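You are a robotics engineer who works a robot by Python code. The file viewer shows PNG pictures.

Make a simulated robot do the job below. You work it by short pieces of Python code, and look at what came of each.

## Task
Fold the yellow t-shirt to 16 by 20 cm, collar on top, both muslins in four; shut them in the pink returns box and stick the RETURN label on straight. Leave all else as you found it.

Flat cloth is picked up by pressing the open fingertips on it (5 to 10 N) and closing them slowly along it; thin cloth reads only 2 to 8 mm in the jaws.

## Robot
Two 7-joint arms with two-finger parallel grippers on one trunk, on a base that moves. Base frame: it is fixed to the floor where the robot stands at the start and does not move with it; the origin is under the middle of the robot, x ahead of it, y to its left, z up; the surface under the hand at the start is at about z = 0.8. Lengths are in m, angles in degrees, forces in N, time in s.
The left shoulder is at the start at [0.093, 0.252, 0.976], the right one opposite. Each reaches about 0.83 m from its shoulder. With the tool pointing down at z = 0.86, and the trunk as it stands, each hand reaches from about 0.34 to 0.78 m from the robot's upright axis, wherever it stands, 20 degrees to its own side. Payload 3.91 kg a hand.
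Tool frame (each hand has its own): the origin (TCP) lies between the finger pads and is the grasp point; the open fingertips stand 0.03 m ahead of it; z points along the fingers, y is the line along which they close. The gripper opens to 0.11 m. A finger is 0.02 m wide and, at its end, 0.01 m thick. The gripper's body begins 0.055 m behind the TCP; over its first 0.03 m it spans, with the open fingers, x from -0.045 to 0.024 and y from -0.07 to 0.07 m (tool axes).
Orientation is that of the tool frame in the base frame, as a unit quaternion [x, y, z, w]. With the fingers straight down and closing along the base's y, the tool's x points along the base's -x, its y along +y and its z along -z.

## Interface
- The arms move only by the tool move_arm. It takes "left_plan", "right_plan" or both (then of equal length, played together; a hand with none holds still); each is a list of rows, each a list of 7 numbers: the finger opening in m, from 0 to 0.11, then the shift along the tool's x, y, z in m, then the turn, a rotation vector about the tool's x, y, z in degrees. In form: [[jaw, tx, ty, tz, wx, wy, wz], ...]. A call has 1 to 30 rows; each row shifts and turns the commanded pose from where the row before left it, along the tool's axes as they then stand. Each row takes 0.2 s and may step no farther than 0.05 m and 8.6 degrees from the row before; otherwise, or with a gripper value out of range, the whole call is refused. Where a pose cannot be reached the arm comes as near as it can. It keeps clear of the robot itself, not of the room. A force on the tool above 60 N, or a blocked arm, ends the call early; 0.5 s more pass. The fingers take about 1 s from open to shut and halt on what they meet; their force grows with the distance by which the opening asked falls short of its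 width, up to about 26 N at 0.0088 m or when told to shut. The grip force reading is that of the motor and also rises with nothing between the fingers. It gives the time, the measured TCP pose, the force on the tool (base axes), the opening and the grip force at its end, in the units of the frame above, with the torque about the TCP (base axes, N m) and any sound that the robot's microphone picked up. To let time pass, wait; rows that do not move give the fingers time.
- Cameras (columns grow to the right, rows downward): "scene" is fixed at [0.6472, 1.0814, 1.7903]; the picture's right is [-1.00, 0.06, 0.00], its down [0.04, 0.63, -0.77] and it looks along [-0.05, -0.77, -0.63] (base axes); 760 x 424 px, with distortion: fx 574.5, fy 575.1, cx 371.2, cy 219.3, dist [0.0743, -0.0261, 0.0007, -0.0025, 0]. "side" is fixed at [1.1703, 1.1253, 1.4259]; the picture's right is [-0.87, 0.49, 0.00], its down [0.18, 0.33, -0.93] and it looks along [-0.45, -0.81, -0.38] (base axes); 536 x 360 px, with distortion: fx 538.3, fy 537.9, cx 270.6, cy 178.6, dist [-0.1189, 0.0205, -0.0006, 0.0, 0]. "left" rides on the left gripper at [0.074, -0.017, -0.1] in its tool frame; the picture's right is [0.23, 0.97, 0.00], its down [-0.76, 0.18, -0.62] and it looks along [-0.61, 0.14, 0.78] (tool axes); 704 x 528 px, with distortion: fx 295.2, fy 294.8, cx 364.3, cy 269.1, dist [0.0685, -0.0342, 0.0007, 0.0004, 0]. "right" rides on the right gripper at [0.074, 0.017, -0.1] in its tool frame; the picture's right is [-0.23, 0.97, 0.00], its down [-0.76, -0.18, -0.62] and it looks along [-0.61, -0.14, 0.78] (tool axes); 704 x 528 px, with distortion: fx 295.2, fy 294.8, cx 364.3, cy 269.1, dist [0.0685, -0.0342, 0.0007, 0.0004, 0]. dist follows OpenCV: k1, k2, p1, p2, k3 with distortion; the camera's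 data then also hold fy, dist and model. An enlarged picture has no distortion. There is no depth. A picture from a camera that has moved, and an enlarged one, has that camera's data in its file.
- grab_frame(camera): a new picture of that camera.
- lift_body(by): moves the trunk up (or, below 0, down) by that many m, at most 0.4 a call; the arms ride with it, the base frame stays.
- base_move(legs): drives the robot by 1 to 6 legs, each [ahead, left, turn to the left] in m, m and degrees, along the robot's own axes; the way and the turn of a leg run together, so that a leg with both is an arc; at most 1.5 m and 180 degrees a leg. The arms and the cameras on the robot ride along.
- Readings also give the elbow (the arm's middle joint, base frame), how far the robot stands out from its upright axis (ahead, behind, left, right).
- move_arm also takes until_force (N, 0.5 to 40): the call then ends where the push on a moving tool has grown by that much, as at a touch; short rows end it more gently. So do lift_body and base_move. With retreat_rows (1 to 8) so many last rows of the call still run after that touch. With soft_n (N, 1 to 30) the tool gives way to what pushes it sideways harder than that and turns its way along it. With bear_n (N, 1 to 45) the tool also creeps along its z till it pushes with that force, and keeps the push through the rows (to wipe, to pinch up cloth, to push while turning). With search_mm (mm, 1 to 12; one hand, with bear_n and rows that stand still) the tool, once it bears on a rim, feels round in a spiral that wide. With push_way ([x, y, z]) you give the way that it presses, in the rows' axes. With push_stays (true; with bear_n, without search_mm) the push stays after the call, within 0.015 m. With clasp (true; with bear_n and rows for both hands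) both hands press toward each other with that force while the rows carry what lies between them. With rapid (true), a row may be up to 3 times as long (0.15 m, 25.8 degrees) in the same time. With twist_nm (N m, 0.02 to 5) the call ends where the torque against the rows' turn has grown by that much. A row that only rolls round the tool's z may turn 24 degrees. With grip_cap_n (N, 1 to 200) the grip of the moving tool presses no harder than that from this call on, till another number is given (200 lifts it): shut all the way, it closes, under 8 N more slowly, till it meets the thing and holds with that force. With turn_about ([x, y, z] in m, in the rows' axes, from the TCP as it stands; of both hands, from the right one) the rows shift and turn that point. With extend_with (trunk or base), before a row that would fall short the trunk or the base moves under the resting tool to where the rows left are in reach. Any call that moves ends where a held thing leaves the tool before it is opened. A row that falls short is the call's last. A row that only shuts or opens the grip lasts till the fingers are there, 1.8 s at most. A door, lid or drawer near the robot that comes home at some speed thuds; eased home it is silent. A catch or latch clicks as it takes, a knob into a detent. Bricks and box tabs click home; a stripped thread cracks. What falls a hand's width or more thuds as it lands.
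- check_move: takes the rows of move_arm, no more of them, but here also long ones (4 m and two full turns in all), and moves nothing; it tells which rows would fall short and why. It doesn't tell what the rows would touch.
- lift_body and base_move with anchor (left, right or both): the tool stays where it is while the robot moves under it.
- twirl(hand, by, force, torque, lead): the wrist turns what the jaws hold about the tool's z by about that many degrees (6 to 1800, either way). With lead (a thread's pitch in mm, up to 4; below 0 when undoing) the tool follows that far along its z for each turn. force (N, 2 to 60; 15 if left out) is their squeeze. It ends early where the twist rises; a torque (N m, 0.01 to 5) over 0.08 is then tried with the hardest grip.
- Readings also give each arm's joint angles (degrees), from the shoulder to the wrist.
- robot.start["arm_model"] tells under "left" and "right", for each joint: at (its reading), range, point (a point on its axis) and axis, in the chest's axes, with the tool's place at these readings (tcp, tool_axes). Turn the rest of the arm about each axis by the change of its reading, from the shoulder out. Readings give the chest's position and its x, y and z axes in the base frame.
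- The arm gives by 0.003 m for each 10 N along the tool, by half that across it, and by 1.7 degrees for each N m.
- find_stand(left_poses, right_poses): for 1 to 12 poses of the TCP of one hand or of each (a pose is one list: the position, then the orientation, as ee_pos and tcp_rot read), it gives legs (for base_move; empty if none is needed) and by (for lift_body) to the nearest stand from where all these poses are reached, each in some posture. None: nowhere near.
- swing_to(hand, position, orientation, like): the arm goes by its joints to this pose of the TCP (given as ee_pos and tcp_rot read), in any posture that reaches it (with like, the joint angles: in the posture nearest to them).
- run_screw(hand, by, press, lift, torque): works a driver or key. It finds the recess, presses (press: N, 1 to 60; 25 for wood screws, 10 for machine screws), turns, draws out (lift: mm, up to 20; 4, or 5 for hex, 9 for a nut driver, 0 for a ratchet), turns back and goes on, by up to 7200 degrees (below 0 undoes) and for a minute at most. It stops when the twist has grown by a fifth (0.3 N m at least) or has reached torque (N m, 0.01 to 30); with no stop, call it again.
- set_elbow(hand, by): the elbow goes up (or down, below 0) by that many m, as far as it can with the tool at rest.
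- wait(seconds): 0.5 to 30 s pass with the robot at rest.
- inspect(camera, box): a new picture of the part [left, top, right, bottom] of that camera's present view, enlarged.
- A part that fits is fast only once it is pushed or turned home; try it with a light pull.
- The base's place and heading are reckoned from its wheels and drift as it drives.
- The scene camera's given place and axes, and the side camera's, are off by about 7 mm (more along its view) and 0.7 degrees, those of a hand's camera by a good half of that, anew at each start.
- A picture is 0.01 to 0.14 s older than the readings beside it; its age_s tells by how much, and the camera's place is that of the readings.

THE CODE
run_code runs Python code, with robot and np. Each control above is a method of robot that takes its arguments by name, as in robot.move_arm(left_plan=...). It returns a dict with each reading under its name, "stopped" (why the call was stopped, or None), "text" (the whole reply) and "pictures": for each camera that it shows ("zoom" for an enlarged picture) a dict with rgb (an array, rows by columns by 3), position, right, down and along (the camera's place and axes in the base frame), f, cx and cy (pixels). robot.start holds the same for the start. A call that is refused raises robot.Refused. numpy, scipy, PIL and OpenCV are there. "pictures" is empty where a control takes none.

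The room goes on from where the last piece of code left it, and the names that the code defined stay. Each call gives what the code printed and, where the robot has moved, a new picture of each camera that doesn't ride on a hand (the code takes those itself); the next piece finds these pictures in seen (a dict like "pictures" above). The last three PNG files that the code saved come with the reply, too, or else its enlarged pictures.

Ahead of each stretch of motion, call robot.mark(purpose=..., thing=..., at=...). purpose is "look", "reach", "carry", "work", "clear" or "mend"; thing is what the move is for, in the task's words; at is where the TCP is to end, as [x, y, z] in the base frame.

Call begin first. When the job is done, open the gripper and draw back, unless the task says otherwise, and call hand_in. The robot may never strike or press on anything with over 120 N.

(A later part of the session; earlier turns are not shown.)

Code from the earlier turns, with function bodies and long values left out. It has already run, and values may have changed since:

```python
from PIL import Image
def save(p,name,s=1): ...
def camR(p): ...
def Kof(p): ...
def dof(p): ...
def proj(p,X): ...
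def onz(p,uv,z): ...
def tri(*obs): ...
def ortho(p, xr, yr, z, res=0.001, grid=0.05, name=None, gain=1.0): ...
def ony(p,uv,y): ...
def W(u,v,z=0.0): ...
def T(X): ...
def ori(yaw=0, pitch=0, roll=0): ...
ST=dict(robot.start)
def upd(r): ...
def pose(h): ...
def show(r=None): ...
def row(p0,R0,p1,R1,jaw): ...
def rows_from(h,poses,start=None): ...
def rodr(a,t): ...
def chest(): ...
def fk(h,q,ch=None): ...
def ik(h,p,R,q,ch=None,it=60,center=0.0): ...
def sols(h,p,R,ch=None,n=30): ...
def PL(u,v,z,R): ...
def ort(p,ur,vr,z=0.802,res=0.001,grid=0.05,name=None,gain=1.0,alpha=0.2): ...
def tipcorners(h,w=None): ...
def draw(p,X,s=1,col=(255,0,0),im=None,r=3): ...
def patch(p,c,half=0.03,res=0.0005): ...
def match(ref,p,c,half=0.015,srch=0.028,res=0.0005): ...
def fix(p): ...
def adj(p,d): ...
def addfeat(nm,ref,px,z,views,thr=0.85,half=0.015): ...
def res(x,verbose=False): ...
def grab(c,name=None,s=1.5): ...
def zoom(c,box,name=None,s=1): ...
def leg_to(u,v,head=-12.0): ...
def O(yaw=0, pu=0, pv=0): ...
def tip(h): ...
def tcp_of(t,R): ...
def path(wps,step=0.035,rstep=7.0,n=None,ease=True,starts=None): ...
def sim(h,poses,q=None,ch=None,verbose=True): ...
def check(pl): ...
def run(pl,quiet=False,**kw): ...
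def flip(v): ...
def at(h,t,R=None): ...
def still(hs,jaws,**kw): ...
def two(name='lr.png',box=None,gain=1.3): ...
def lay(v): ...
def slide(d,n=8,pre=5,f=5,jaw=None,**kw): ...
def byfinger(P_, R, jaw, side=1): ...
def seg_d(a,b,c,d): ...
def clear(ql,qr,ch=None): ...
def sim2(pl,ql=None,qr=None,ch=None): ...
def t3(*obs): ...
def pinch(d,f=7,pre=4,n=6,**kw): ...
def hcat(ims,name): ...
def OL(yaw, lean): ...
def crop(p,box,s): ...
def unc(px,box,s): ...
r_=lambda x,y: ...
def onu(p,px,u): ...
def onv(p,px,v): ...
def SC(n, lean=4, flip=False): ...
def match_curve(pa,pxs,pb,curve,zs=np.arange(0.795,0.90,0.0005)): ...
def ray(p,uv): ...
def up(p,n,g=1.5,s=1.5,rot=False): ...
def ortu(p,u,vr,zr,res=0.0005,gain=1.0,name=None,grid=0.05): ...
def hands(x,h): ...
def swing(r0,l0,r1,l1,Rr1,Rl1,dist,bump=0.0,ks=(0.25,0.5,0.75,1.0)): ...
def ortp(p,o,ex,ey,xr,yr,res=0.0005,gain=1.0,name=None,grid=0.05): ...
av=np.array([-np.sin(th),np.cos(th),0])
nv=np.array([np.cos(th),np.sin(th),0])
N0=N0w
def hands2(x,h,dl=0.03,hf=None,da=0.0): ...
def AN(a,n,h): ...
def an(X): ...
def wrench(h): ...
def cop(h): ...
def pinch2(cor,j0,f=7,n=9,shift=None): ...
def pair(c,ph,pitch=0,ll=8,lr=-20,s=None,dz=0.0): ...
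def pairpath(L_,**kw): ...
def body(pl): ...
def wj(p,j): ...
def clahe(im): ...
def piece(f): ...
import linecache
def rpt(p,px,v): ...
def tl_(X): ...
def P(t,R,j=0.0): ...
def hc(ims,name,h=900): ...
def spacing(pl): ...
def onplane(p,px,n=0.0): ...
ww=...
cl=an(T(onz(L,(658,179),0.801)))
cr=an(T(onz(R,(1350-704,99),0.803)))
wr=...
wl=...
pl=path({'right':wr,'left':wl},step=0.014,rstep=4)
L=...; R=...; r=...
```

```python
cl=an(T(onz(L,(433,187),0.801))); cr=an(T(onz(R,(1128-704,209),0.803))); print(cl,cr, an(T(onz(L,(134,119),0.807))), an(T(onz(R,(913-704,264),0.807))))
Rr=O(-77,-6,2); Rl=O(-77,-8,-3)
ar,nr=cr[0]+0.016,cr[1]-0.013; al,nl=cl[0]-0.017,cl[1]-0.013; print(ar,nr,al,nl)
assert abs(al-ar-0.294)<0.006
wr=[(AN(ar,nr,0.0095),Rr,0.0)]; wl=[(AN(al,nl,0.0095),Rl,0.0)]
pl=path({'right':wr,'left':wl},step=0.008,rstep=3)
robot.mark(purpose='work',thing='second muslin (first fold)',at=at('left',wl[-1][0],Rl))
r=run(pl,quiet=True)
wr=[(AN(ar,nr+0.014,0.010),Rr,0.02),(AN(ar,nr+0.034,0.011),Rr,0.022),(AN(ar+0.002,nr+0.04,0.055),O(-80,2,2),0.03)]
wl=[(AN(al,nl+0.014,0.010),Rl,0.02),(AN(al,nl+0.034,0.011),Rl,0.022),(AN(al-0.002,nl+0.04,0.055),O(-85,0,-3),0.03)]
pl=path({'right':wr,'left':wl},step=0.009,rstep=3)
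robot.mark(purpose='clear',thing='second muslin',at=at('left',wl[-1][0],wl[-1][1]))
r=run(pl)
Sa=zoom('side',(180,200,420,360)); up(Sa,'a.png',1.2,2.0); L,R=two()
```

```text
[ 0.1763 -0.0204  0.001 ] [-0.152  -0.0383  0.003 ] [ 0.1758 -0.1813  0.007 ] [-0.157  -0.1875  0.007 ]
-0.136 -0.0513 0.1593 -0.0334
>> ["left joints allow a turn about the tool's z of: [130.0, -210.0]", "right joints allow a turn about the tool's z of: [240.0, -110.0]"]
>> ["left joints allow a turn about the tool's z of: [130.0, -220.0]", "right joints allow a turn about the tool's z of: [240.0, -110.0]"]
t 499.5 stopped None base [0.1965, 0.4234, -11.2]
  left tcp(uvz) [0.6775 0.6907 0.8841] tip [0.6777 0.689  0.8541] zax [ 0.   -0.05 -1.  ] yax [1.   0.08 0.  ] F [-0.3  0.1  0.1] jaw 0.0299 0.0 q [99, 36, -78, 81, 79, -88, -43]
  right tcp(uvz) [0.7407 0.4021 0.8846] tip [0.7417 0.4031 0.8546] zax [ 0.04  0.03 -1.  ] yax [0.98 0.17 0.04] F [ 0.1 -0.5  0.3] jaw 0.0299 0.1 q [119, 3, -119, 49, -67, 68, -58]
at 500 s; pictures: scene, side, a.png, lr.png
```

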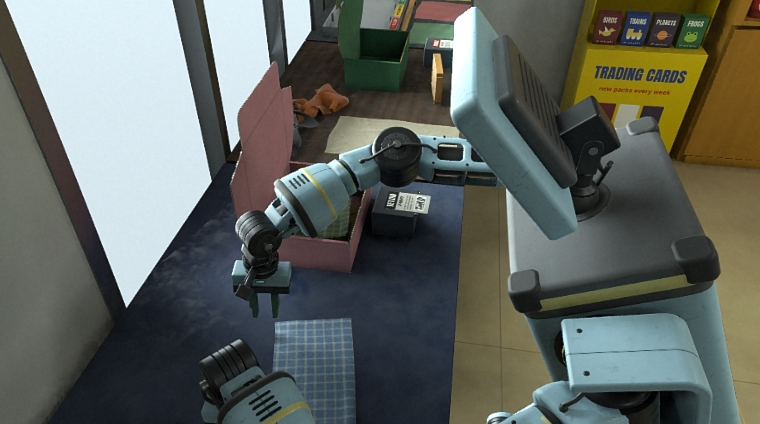

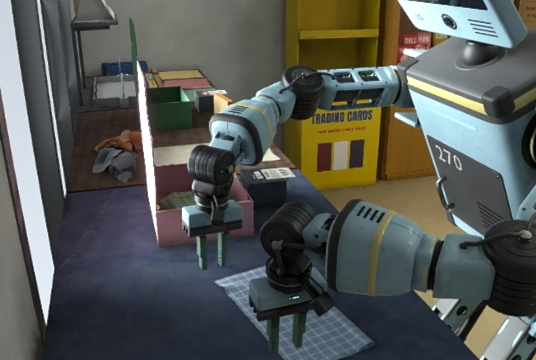

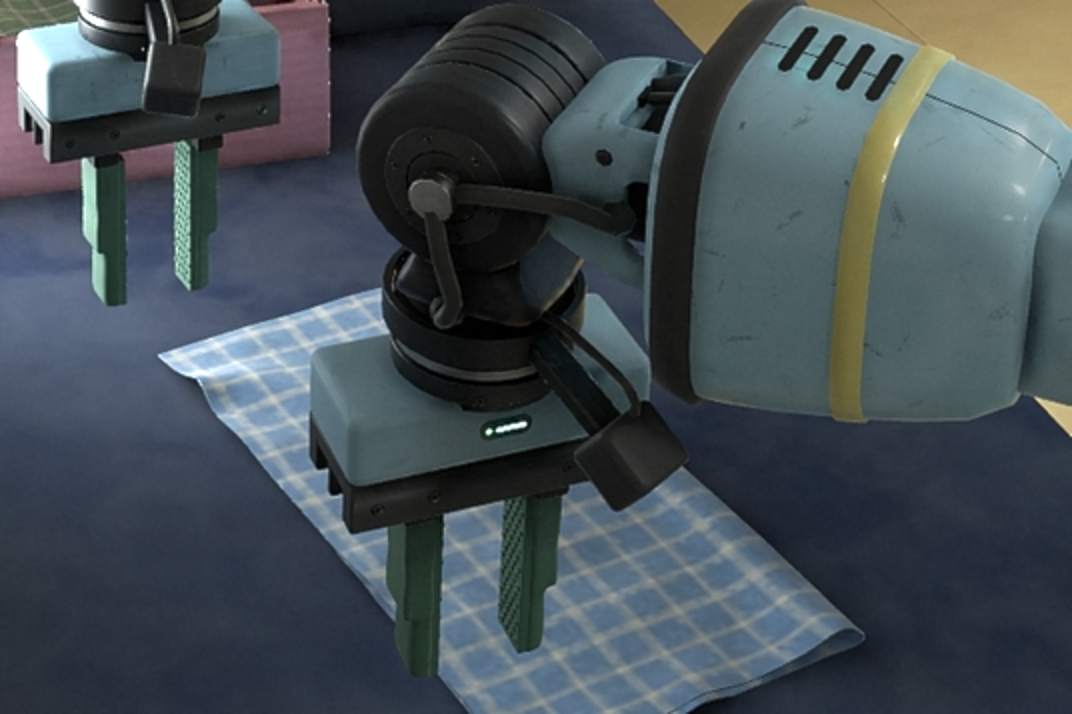

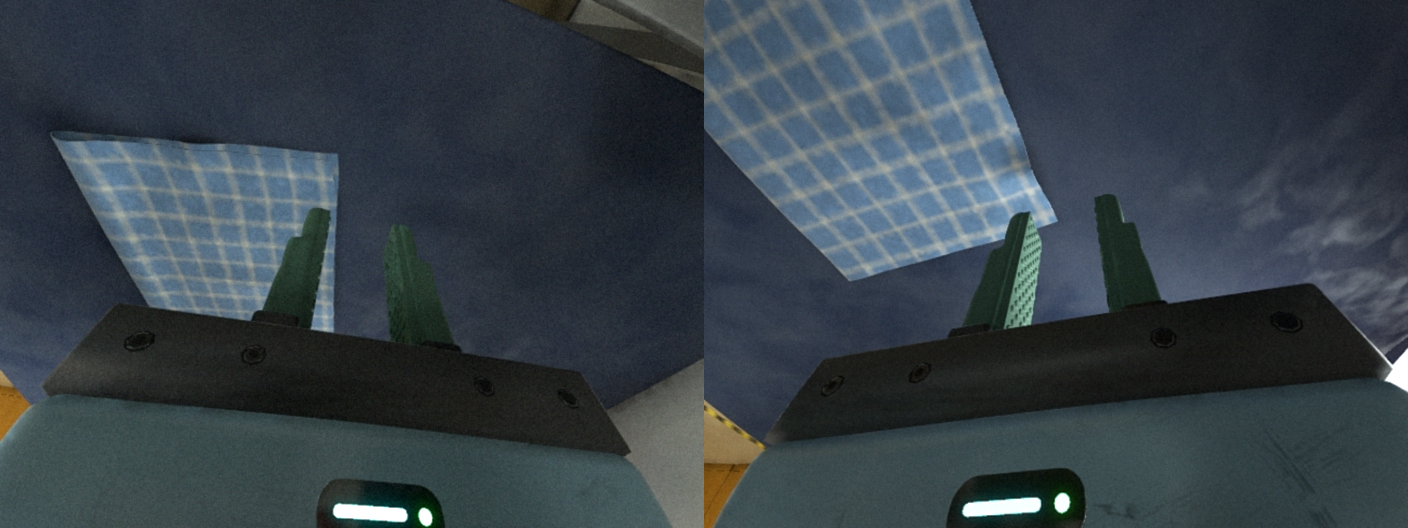

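```python
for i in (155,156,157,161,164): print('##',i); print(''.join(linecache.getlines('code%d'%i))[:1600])
Ca=grab('scene'); N1=N0+[0,0,0.004]
hcat([ortp(p,N1,-av,nv,(-0.22,0.20),(-0.22,0.02),res=0.0006,gain=1.3) for p in (L,R)],'o.png')
c1=an(T(onz(L,(338,154),0.803))); c2=an(T(onz(L,(51,133),0.806))); c3=an(T(onz(R,(1057-704,222),0.806))); c4=an(T(onz(R,(850-704,281),0.805))); print(c1,c2,c3,c4)
```

```text
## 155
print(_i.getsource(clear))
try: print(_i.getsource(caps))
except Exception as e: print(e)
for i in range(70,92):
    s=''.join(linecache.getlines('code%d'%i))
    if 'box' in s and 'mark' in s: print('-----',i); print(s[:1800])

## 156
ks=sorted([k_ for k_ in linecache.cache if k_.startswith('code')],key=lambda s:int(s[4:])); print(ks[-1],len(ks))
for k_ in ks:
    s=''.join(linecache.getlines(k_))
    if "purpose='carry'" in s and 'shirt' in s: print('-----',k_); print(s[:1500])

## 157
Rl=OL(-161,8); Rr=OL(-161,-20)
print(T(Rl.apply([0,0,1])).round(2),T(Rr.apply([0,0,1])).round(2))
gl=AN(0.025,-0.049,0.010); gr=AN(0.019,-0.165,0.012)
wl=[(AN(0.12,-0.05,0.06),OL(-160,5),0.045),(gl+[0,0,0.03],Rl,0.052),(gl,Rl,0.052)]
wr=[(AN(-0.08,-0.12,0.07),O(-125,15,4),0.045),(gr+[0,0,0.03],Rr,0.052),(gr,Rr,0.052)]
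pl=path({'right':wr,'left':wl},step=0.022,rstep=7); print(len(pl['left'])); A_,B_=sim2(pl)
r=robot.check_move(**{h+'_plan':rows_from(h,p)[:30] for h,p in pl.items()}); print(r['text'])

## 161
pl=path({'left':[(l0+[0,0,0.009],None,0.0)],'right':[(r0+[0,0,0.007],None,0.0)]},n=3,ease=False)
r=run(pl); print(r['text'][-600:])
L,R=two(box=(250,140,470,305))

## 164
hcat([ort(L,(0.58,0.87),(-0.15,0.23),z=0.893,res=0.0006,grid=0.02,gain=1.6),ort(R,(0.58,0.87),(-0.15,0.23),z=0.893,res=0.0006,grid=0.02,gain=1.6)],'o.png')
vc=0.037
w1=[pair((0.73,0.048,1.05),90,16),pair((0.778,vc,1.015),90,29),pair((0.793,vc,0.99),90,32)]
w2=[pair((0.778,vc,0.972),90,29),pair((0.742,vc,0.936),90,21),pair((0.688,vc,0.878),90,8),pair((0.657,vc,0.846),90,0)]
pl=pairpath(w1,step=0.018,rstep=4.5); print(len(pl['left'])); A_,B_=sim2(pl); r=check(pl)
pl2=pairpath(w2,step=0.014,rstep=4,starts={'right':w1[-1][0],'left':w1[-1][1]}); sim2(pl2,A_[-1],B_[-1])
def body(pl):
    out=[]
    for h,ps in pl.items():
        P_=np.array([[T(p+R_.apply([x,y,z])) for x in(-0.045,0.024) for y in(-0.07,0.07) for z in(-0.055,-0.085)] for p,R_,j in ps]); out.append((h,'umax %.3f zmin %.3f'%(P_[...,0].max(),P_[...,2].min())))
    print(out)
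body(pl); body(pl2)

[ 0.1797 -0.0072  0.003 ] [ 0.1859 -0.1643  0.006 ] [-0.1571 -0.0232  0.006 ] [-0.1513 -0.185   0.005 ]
at 500 s; pictures: o.png
```

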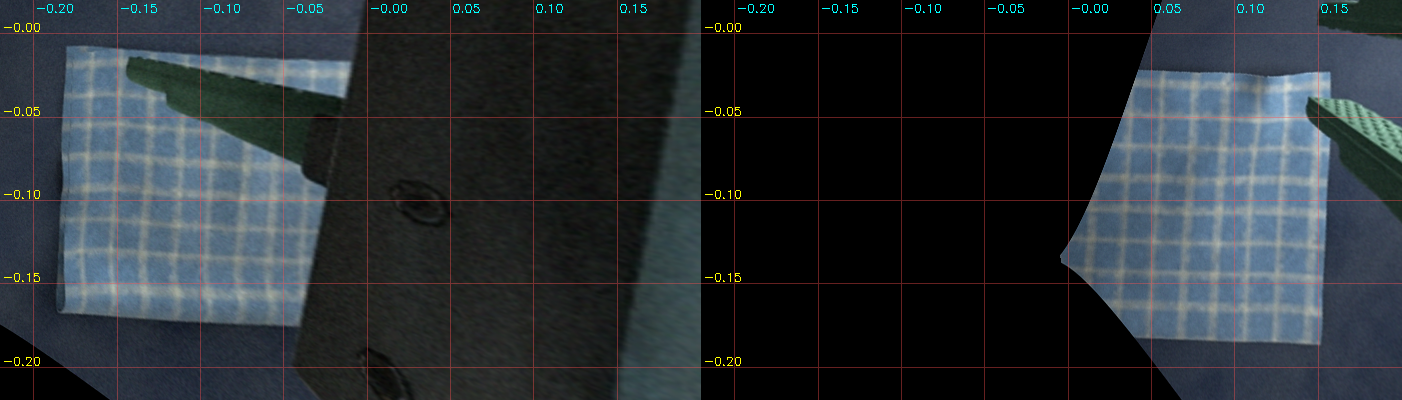

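```python
a=zoom('left',(230,120,370,225)); b=zoom('right',(250,130,390,235))
Image.fromarray(np.hstack([up(a,None,1.4,1.1),up(b,None,1.4,1.1)])).save('a.png')
Sa=zoom('side',(205,262,265,302)); up(Sa,'b.png',1.2,1.6);
```

```text
at 500 s; pictures: a.png, b.png
```

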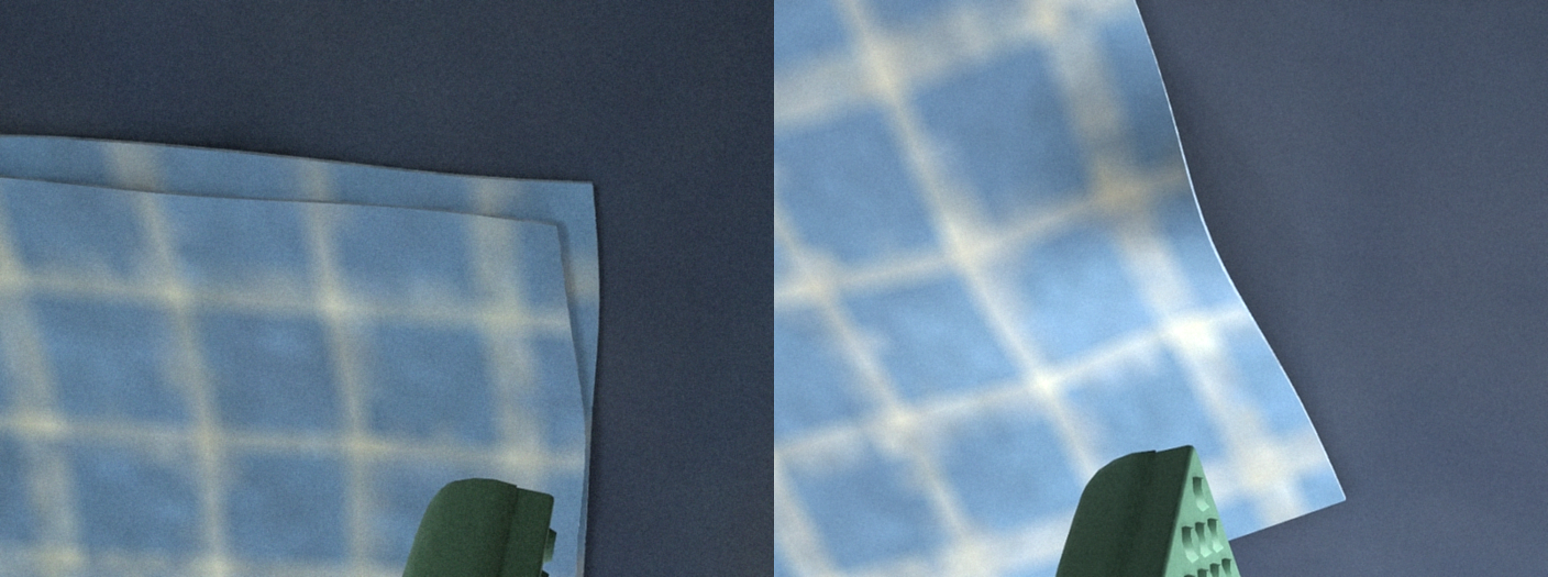

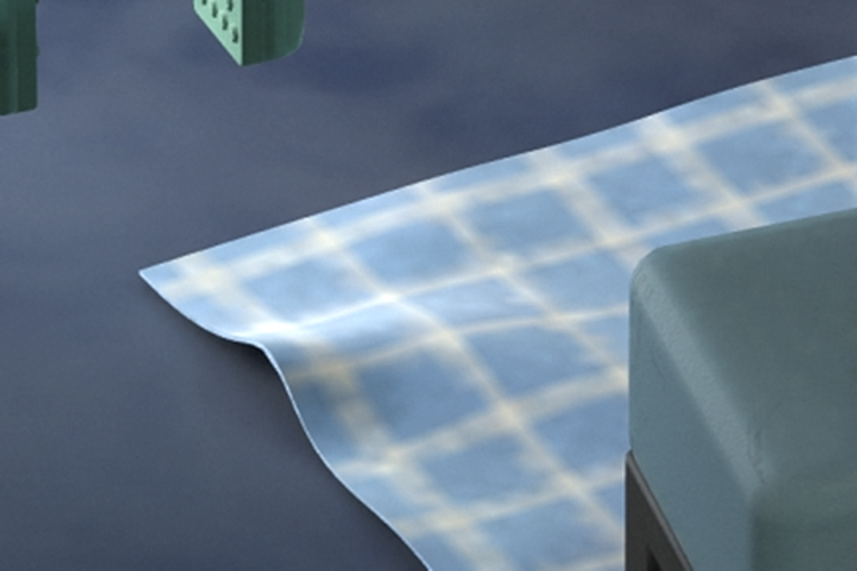

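```python
Rl=OL(-166.5,8); Rr=OL(-166.5,-20)
gl=AN(0.011,-0.041,0.010); gr=AN(0.016,-0.155,0.012)
wl=[(AN(0.10,-0.01,0.065),OL(-130,4),0.045),(gl+[0,0,0.03],Rl,0.052),(gl,Rl,0.052)]
wr=[(AN(-0.085,-0.12,0.07),O(-128,15,3),0.045),(gr+[0,0,0.03],Rr,0.052),(gr,Rr,0.052)]
pl=path({'right':wr,'left':wl},step=0.022,rstep=7); print(len(pl['left'])); A_,B_=sim2(pl); r=check(pl)
if 'every row' in r['text']:
    robot.mark(purpose='reach',thing='second muslin (middle line)',at=at('left',gl,Rl))
    r=run(pl,quiet=True)
    Z0={h:wrench(h) for h in('left','right')}
    r=upd(robot.move_arm(left_plan=[[0.052,0,0,0,0,0,0]]*6,right_plan=[[0.052,0,0,0,0,0,0]]*6,bear_n=7)); show()
    cop('left'); cop('right')
    L,R=two(box=(200,120,540,375))
```

```text
16
left maxerr 0.0000 at 10 min margin 28 at 0 qmin [ 100.   11.  -91.   60.   80.  -87. -119.] qmax [107.  36. -80.  81.  90. -85. -45.] elbow zmin 1.08
right maxerr 0.0000 at 7 min margin 30 at 0 qmin [ 107.    7. -112.   55. -122.   70.  -50.] qmax [117.  21. -99. 104. -76.  78.  88.] elbow zmin 1.10
clear min 0.039 at 12 of 16
every row is in reach
>> ["left joints allow a turn about the tool's z of: [50.0, -290.0]", "right joints allow a turn about the tool's z of: [120.0, -110.0]"]
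t 504.6 stopped None base [0.1964, 0.4234, -11.2]
  left tcp(uvz) [0.6761 0.5342 0.8303] tip [0.6719 0.5334 0.8006] zax [-0.14 -0.03 -0.99] yax [ 0.24 -0.97 -0.  ] F [-0.   0.7  7.2] jaw 0.052 0.0 q [98, 10, -83, 58, 81, -88, -120]
  right tcp(uvz) [0.5551 0.5078 0.8314] tip [0.5651 0.5102 0.8032] zax [ 0.33  0.08 -0.94] yax [ 0.23 -0.97  0.  ] F [-1.7 -1.3  8.5] jaw 0.052 0.2 q [126, -3, -127, 99, -109, 52, 99]
left f [-0.5 -0.6 -7. ] m [0.072 0.022 0.01 ] cop x 0.0052 y -0.0076
right f [ 0.7  0.7 -8.1] m [-0.016 -0.     0.015] cop x -0.0027 y -0.0008
at 505 s; pictures: scene, side, lr.png
```

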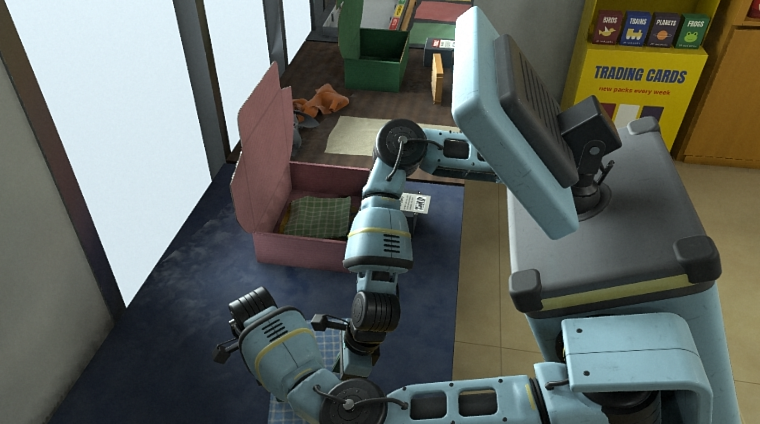

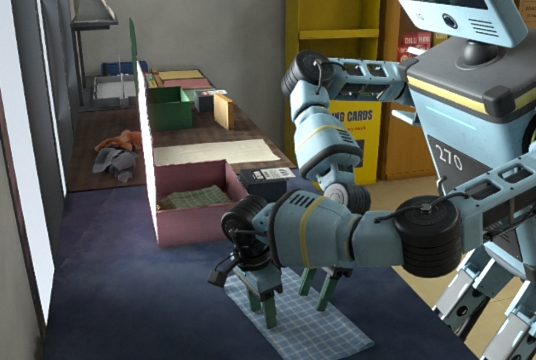

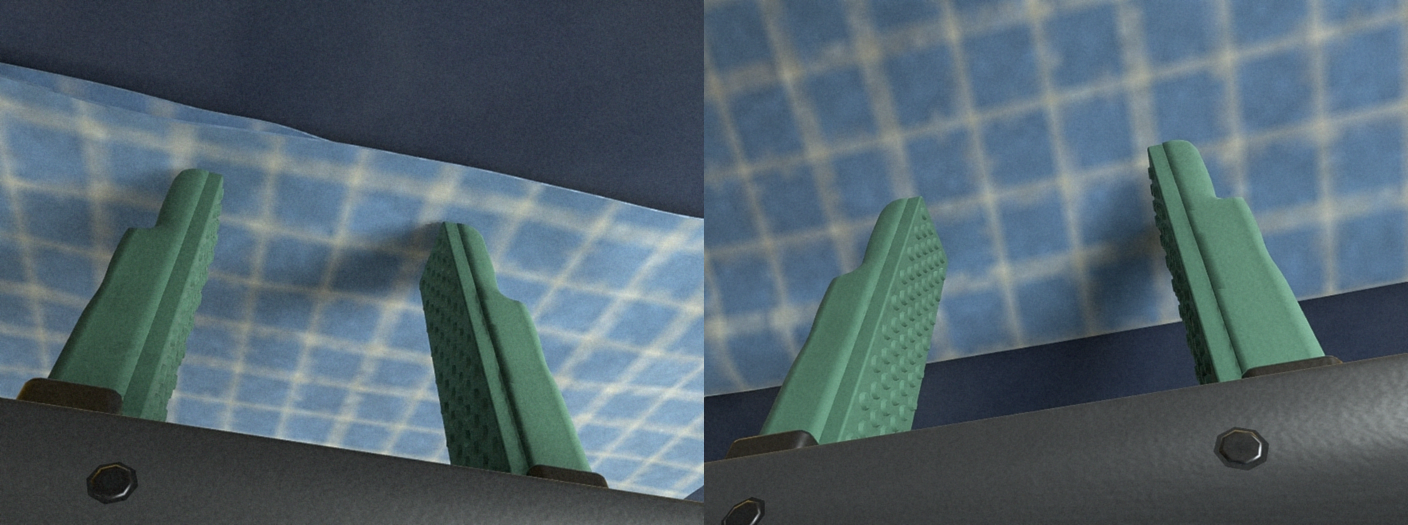

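```python
robot.mark(purpose='work',thing='second muslin (pinch the middle line)',at=at('left',tip('left')))
r=pinch2({'left':0.25,'right':0.0},{'left':0.052,'right':0.052})
l0=tip('left'); r0=tip('right')
ok=min(ST['left_gripper_width'],ST['right_gripper_width'])>0.0015
if ok:
    pl=path({'left':[(l0+[0,0,0.011],None,0.0)],'right':[(r0+[0,0,0.009],None,0.0)]},n=4,ease=False); r=run(pl)
L,R=two(box=(200,120,540,375)); Sa=zoom('side',(200,240,400,360)); up(Sa,'a.png',1.2,2.0);
```

```text
t 509.4 stopped None base [0.1964, 0.4234, -11.3]
  left tcp(uvz) [0.6752 0.5335 0.8315] tip [0.6711 0.5327 0.8018] zax [-0.14 -0.03 -0.99] yax [ 0.24 -0.97 -0.01] F [-2.5 -0.3  5.6] jaw 0.0031 25.8 q [98, 10, -83, 59, 81, -88, -119]
  right tcp(uvz) [0.5561 0.5079 0.8314] tip [0.5664 0.5103 0.8033] zax [ 0.34  0.08 -0.94] yax [ 0.23 -0.97 -0.  ] F [ 1.6 -0.2  9. ] jaw 0.0109 24.7 q [126, -3, -127, 99, -110, 52, 100]
>> ["left joints allow a turn about the tool's z of: [50.0, -310.0]", "right joints allow a turn about the tool's z of: [120.0, -120.0]"]
t 510.6 stopped None base [0.1964, 0.4234, -11.2]
  left tcp(uvz) [0.6752 0.5338 0.8389] tip [0.671  0.533  0.8092] zax [-0.14 -0.03 -0.99] yax [ 0.24 -0.97 -0.01] F [-3.  -0.3 -0.1] jaw 0.0031 25.6 q [98, 11, -83, 60, 81, -89, -119]
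  right tcp(uvz) [0.5563 0.5074 0.8369] tip [0.5663 0.5099 0.8087] zax [ 0.34  0.08 -0.94] yax [ 0.23 -0.97 -0.  ] F [2.8 0.3 0.7] jaw 0.0109 24.4 q [126, -2, -126, 100, -109, 52, 99]
at 511 s; pictures: scene, side, lr.png, a.png
```

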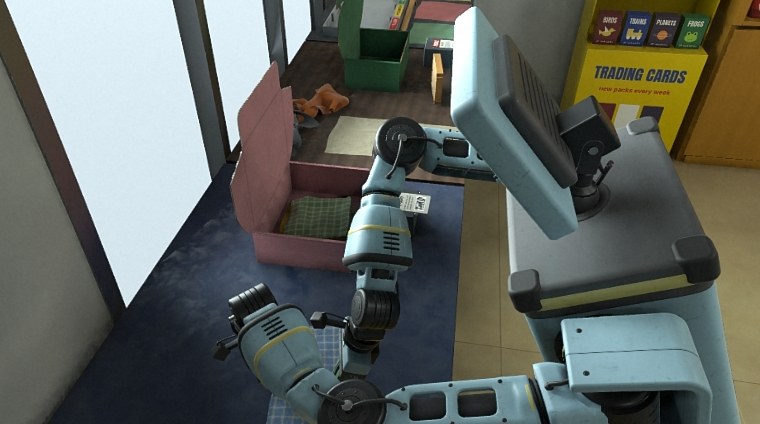

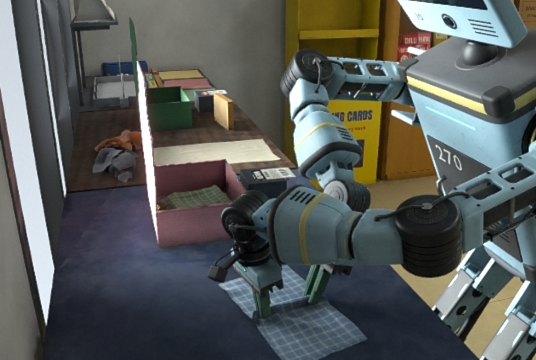

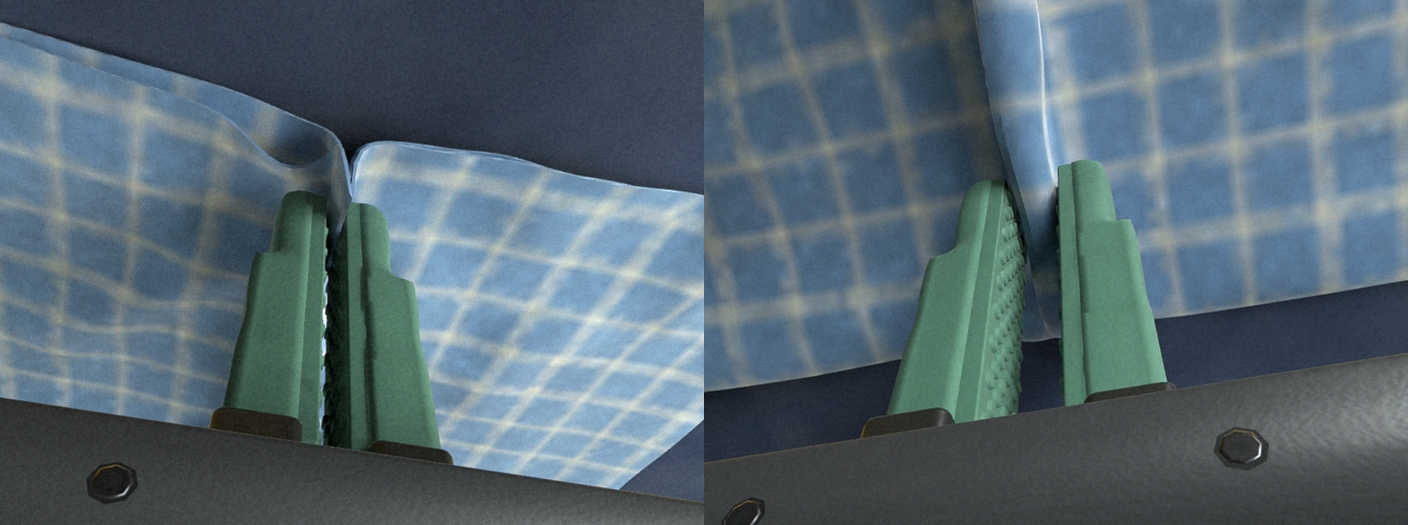

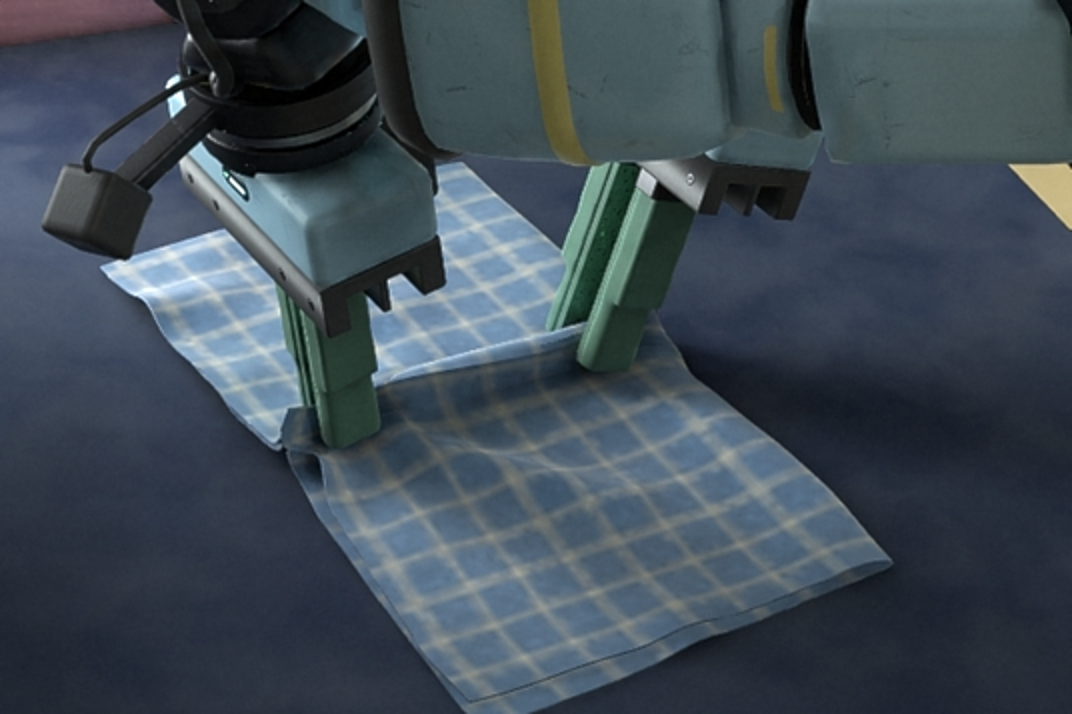

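```python
a=zoom('right',(300,130,430,300)); up(a,'a.png',1.3,1.7); b=zoom('left',(290,160,420,260)); up(b,'b.png',1.3,1.4)
Sa=zoom('side',(245,285,335,330)); up(Sa,'c.png',1.5,2.2);
```

```text
at 511 s; pictures: a.png, b.png, c.png
```

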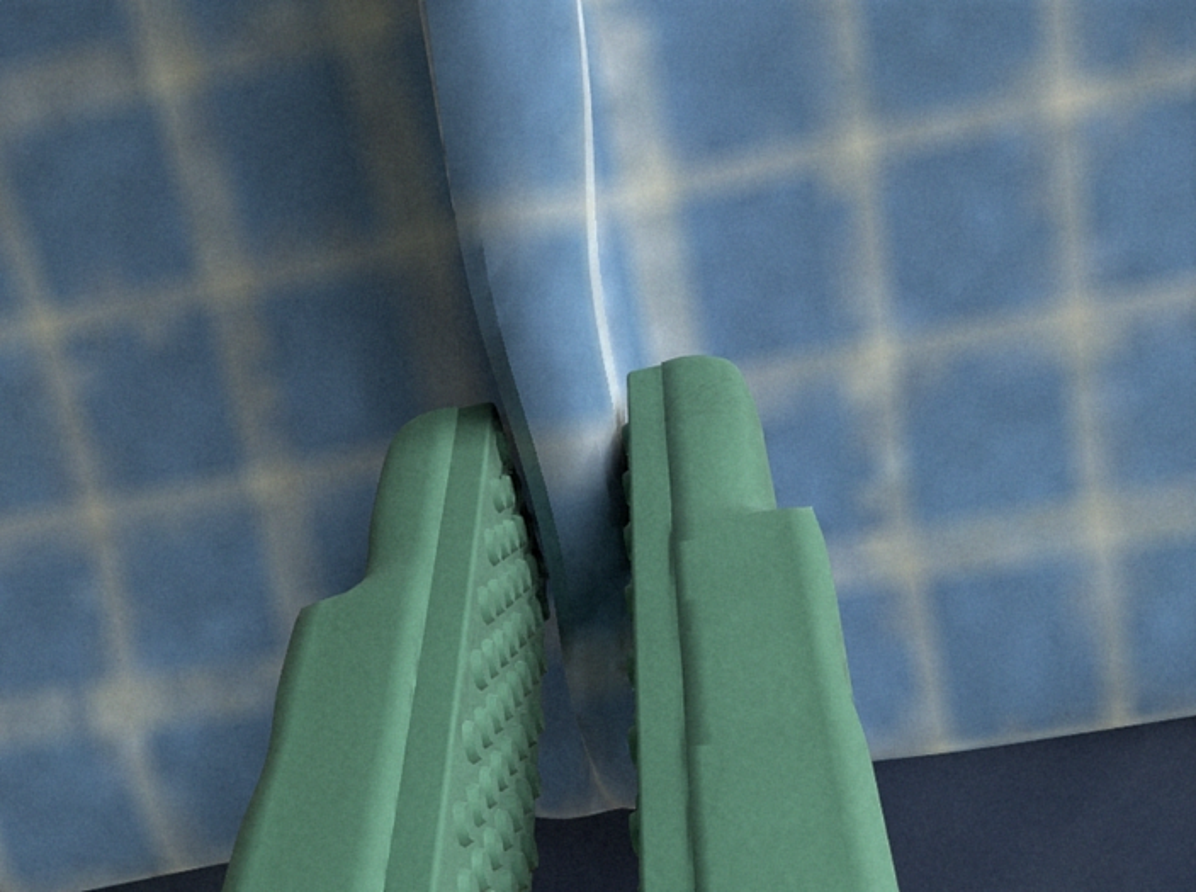

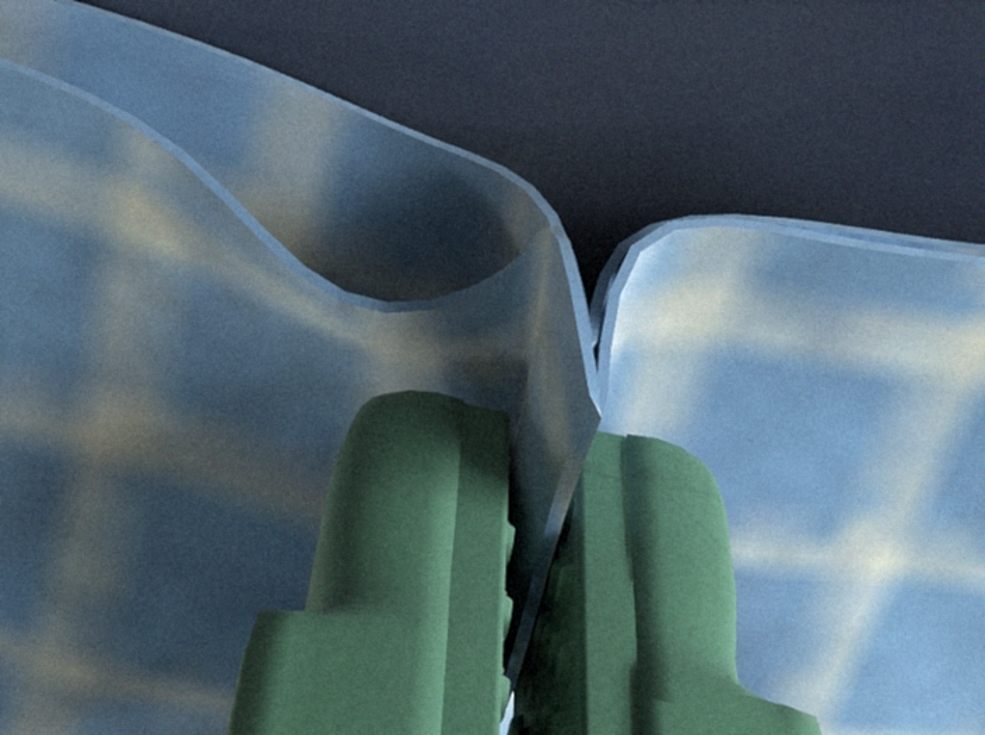

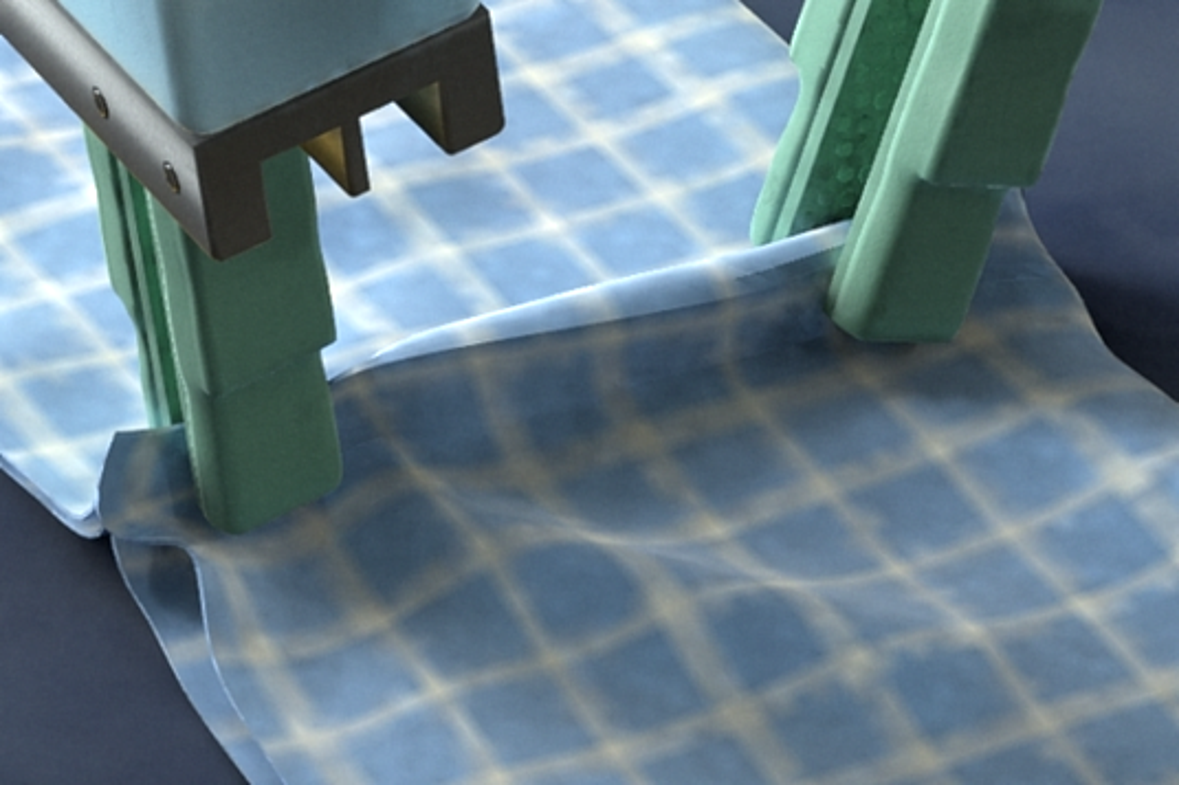

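```python
l1=tip('left'); r1=tip('right'); d=(l1-r1)/np.linalg.norm(l1-r1)
robot.mark(purpose='work',thing='second muslin (second fold)',at=at('left',l1+[0,0,0.05]))
pl=path({'left':[(l1+[0,0,0.05]-0.001*d,None,0.0)],'right':[(r1+[0,0,0.05]+0.001*d,None,0.0)]},step=0.014); r=run(pl)
L,R=two(box=(200,120,540,375)); Sa=zoom('side',(200,230,400,360)); up(Sa,'a.png',1.2,2.0);
```

```text
>> ["left joints allow a turn about the tool's z of: [50.0, -290.0]", "right joints allow a turn about the tool's z of: [80.0, -270.0]"]
t 512.4 stopped None base [0.1965, 0.4234, -11.2]
  left tcp(uvz) [0.6747 0.5338 0.889 ] tip [0.6706 0.533  0.8593] zax [-0.14 -0.03 -0.99] yax [ 0.24 -0.97 -0.  ] F [-1.5 -0.   0.1] jaw 0.0031 26.0 q [102, 12, -80, 64, 83, -94, -116]
  right tcp(uvz) [0.5574 0.508  0.887 ] tip [0.5674 0.5104 0.8588] zax [ 0.33  0.08 -0.94] yax [ 0.23 -0.97 -0.  ] F [ 1.2 -0.2  0.8] jaw 0.0109 24.1 q [132, 0, -123, 102, -102, 55, 96]
at 513 s; pictures: scene, side, lr.png, a.png
```

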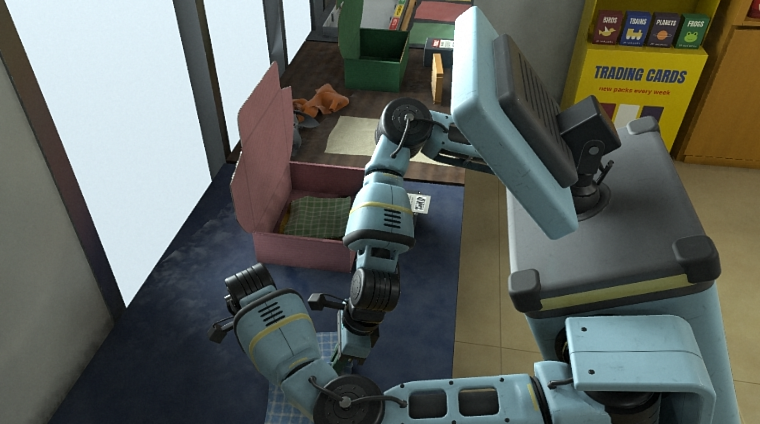

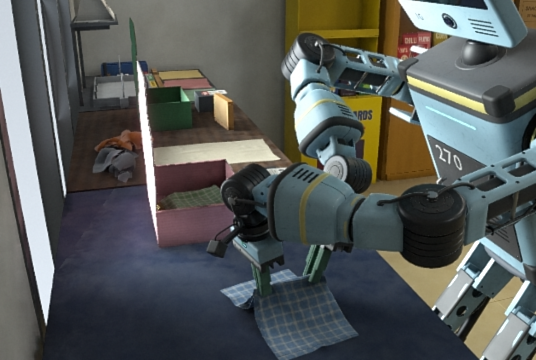

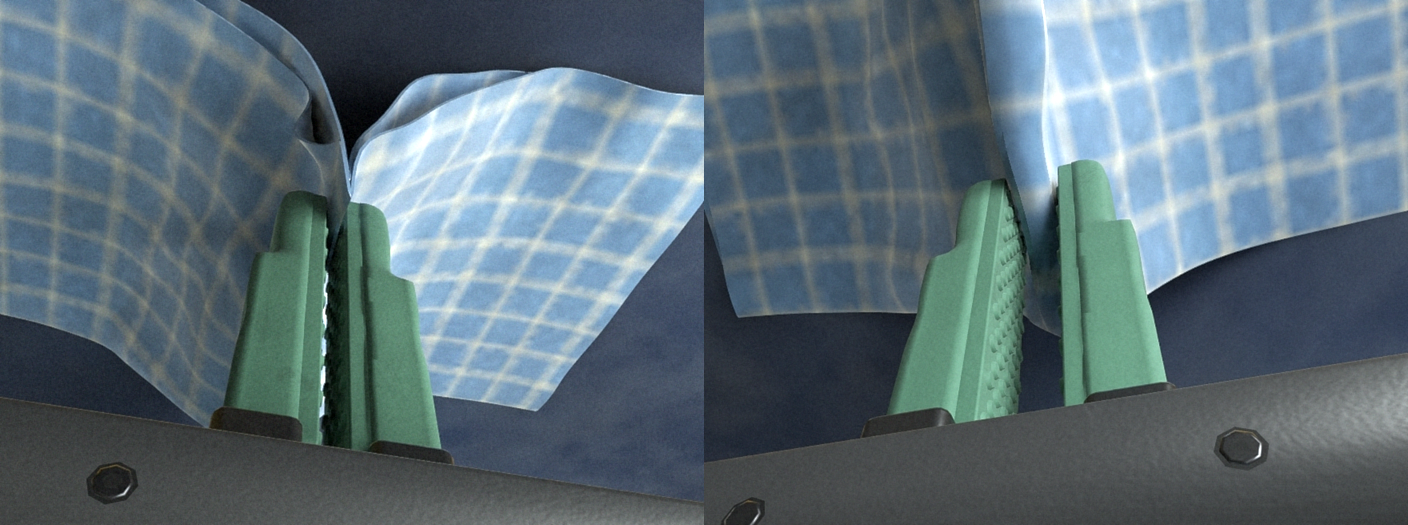

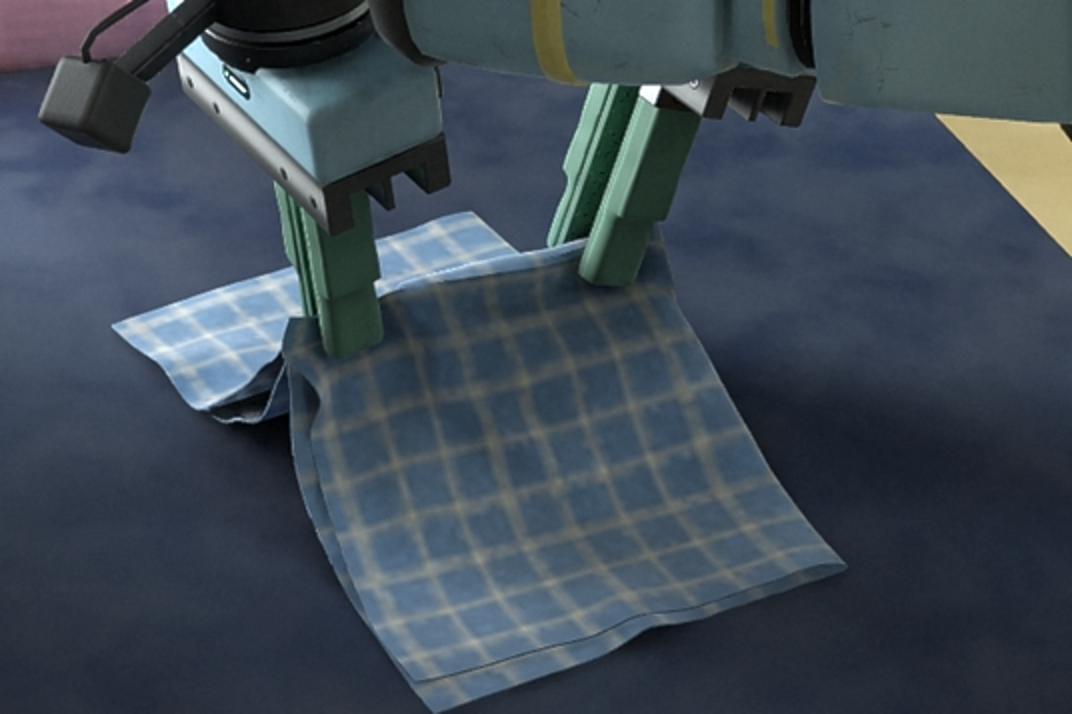

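```python
l0=tip('left'); r0=tip('right'); c0=(l0+r0)/2; sp=np.linalg.norm(l0-r0)-0.001; ph0=np.degrees(np.arctan2(*(l0-r0)[[1,0]])); print(c0,sp,ph0)
ws=[pair(c0+[0,0,0.07],13.5),pair(c0+[0,0,0.15],16),pair((0.62,0.51,1.03),42),pair((0.622,0.48,1.06),68),pair((0.625,0.455,1.08),90)]
pl=pairpath(ws,step=0.018,rstep=5); print(len(pl['left'])); sim2(pl); r=check(pl); print(spacing(pl))
if 'every row' in r['text']:
    robot.mark(purpose='work',thing='second muslin (second fold, hanging)',at=at('left',ws[-1][1][0],ws[-1][1][1]))
    r=run(pl); L,R=two(); Sa=zoom('side',(200,100,400,280)); up(Sa,'a.png',1.2,2.0);
```

```text
[0.61898168 0.52168298 0.8590653 ] 0.10458006473342653 12.333635633803622
25
left maxerr 0.0000 at 16 min margin 17 at 8 qmin [ 104.   13.  -90.   64.   86.  -98. -116.] qmax [130.  20. -84.  83. 107. -92. -25.] elbow zmin 1.10
right maxerr 0.0000 at 21 min margin 27 at 0 qmin [ 122.    4. -115.   90. -108.   64.  -26.] qmax [129.  29. -82. 106. -71.  85.  93.] elbow zmin 1.18
clear min 0.031 at 11 of 25
every row is in reach
[0.105, 0.105, 0.105, 0.105, 0.105, 0.104, 0.105, 0.105, 0.105, 0.104, 0.104, 0.103, 0.103, 0.104, 0.105, 0.105, 0.105, 0.105, 0.105, 0.105, 0.105, 0.105, 0.105, 0.105, 0.105]
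>> ["left joints allow a turn about the tool's z of: [140.0, -200.0]", "right joints allow a turn about the tool's z of: [230.0, -140.0]"]
t 518.1 stopped None base [0.1965, 0.4234, -11.2]
  left tcp(uvz) [0.6256 0.5115 1.1098] tip [0.6255 0.5071 1.0801] zax [-0.   -0.14 -0.99] yax [ 1.  0. -0.] F [-0.2 -2.2  0.1] jaw 0.0031 26.1 q [122, 19, -75, 83, 99, -100, -24]
  right tcp(uvz) [0.6268 0.3943 1.1079] tip [0.6266 0.4044 1.0797] zax [-0.01  0.34 -0.94] yax [ 1.    0.   -0.01] F [0.  2.4 0.3] jaw 0.0101 22.5 q [134, 28, -94, 89, -64, 78, -30]
at 519 s; pictures: scene, side, lr.png, a.png
```

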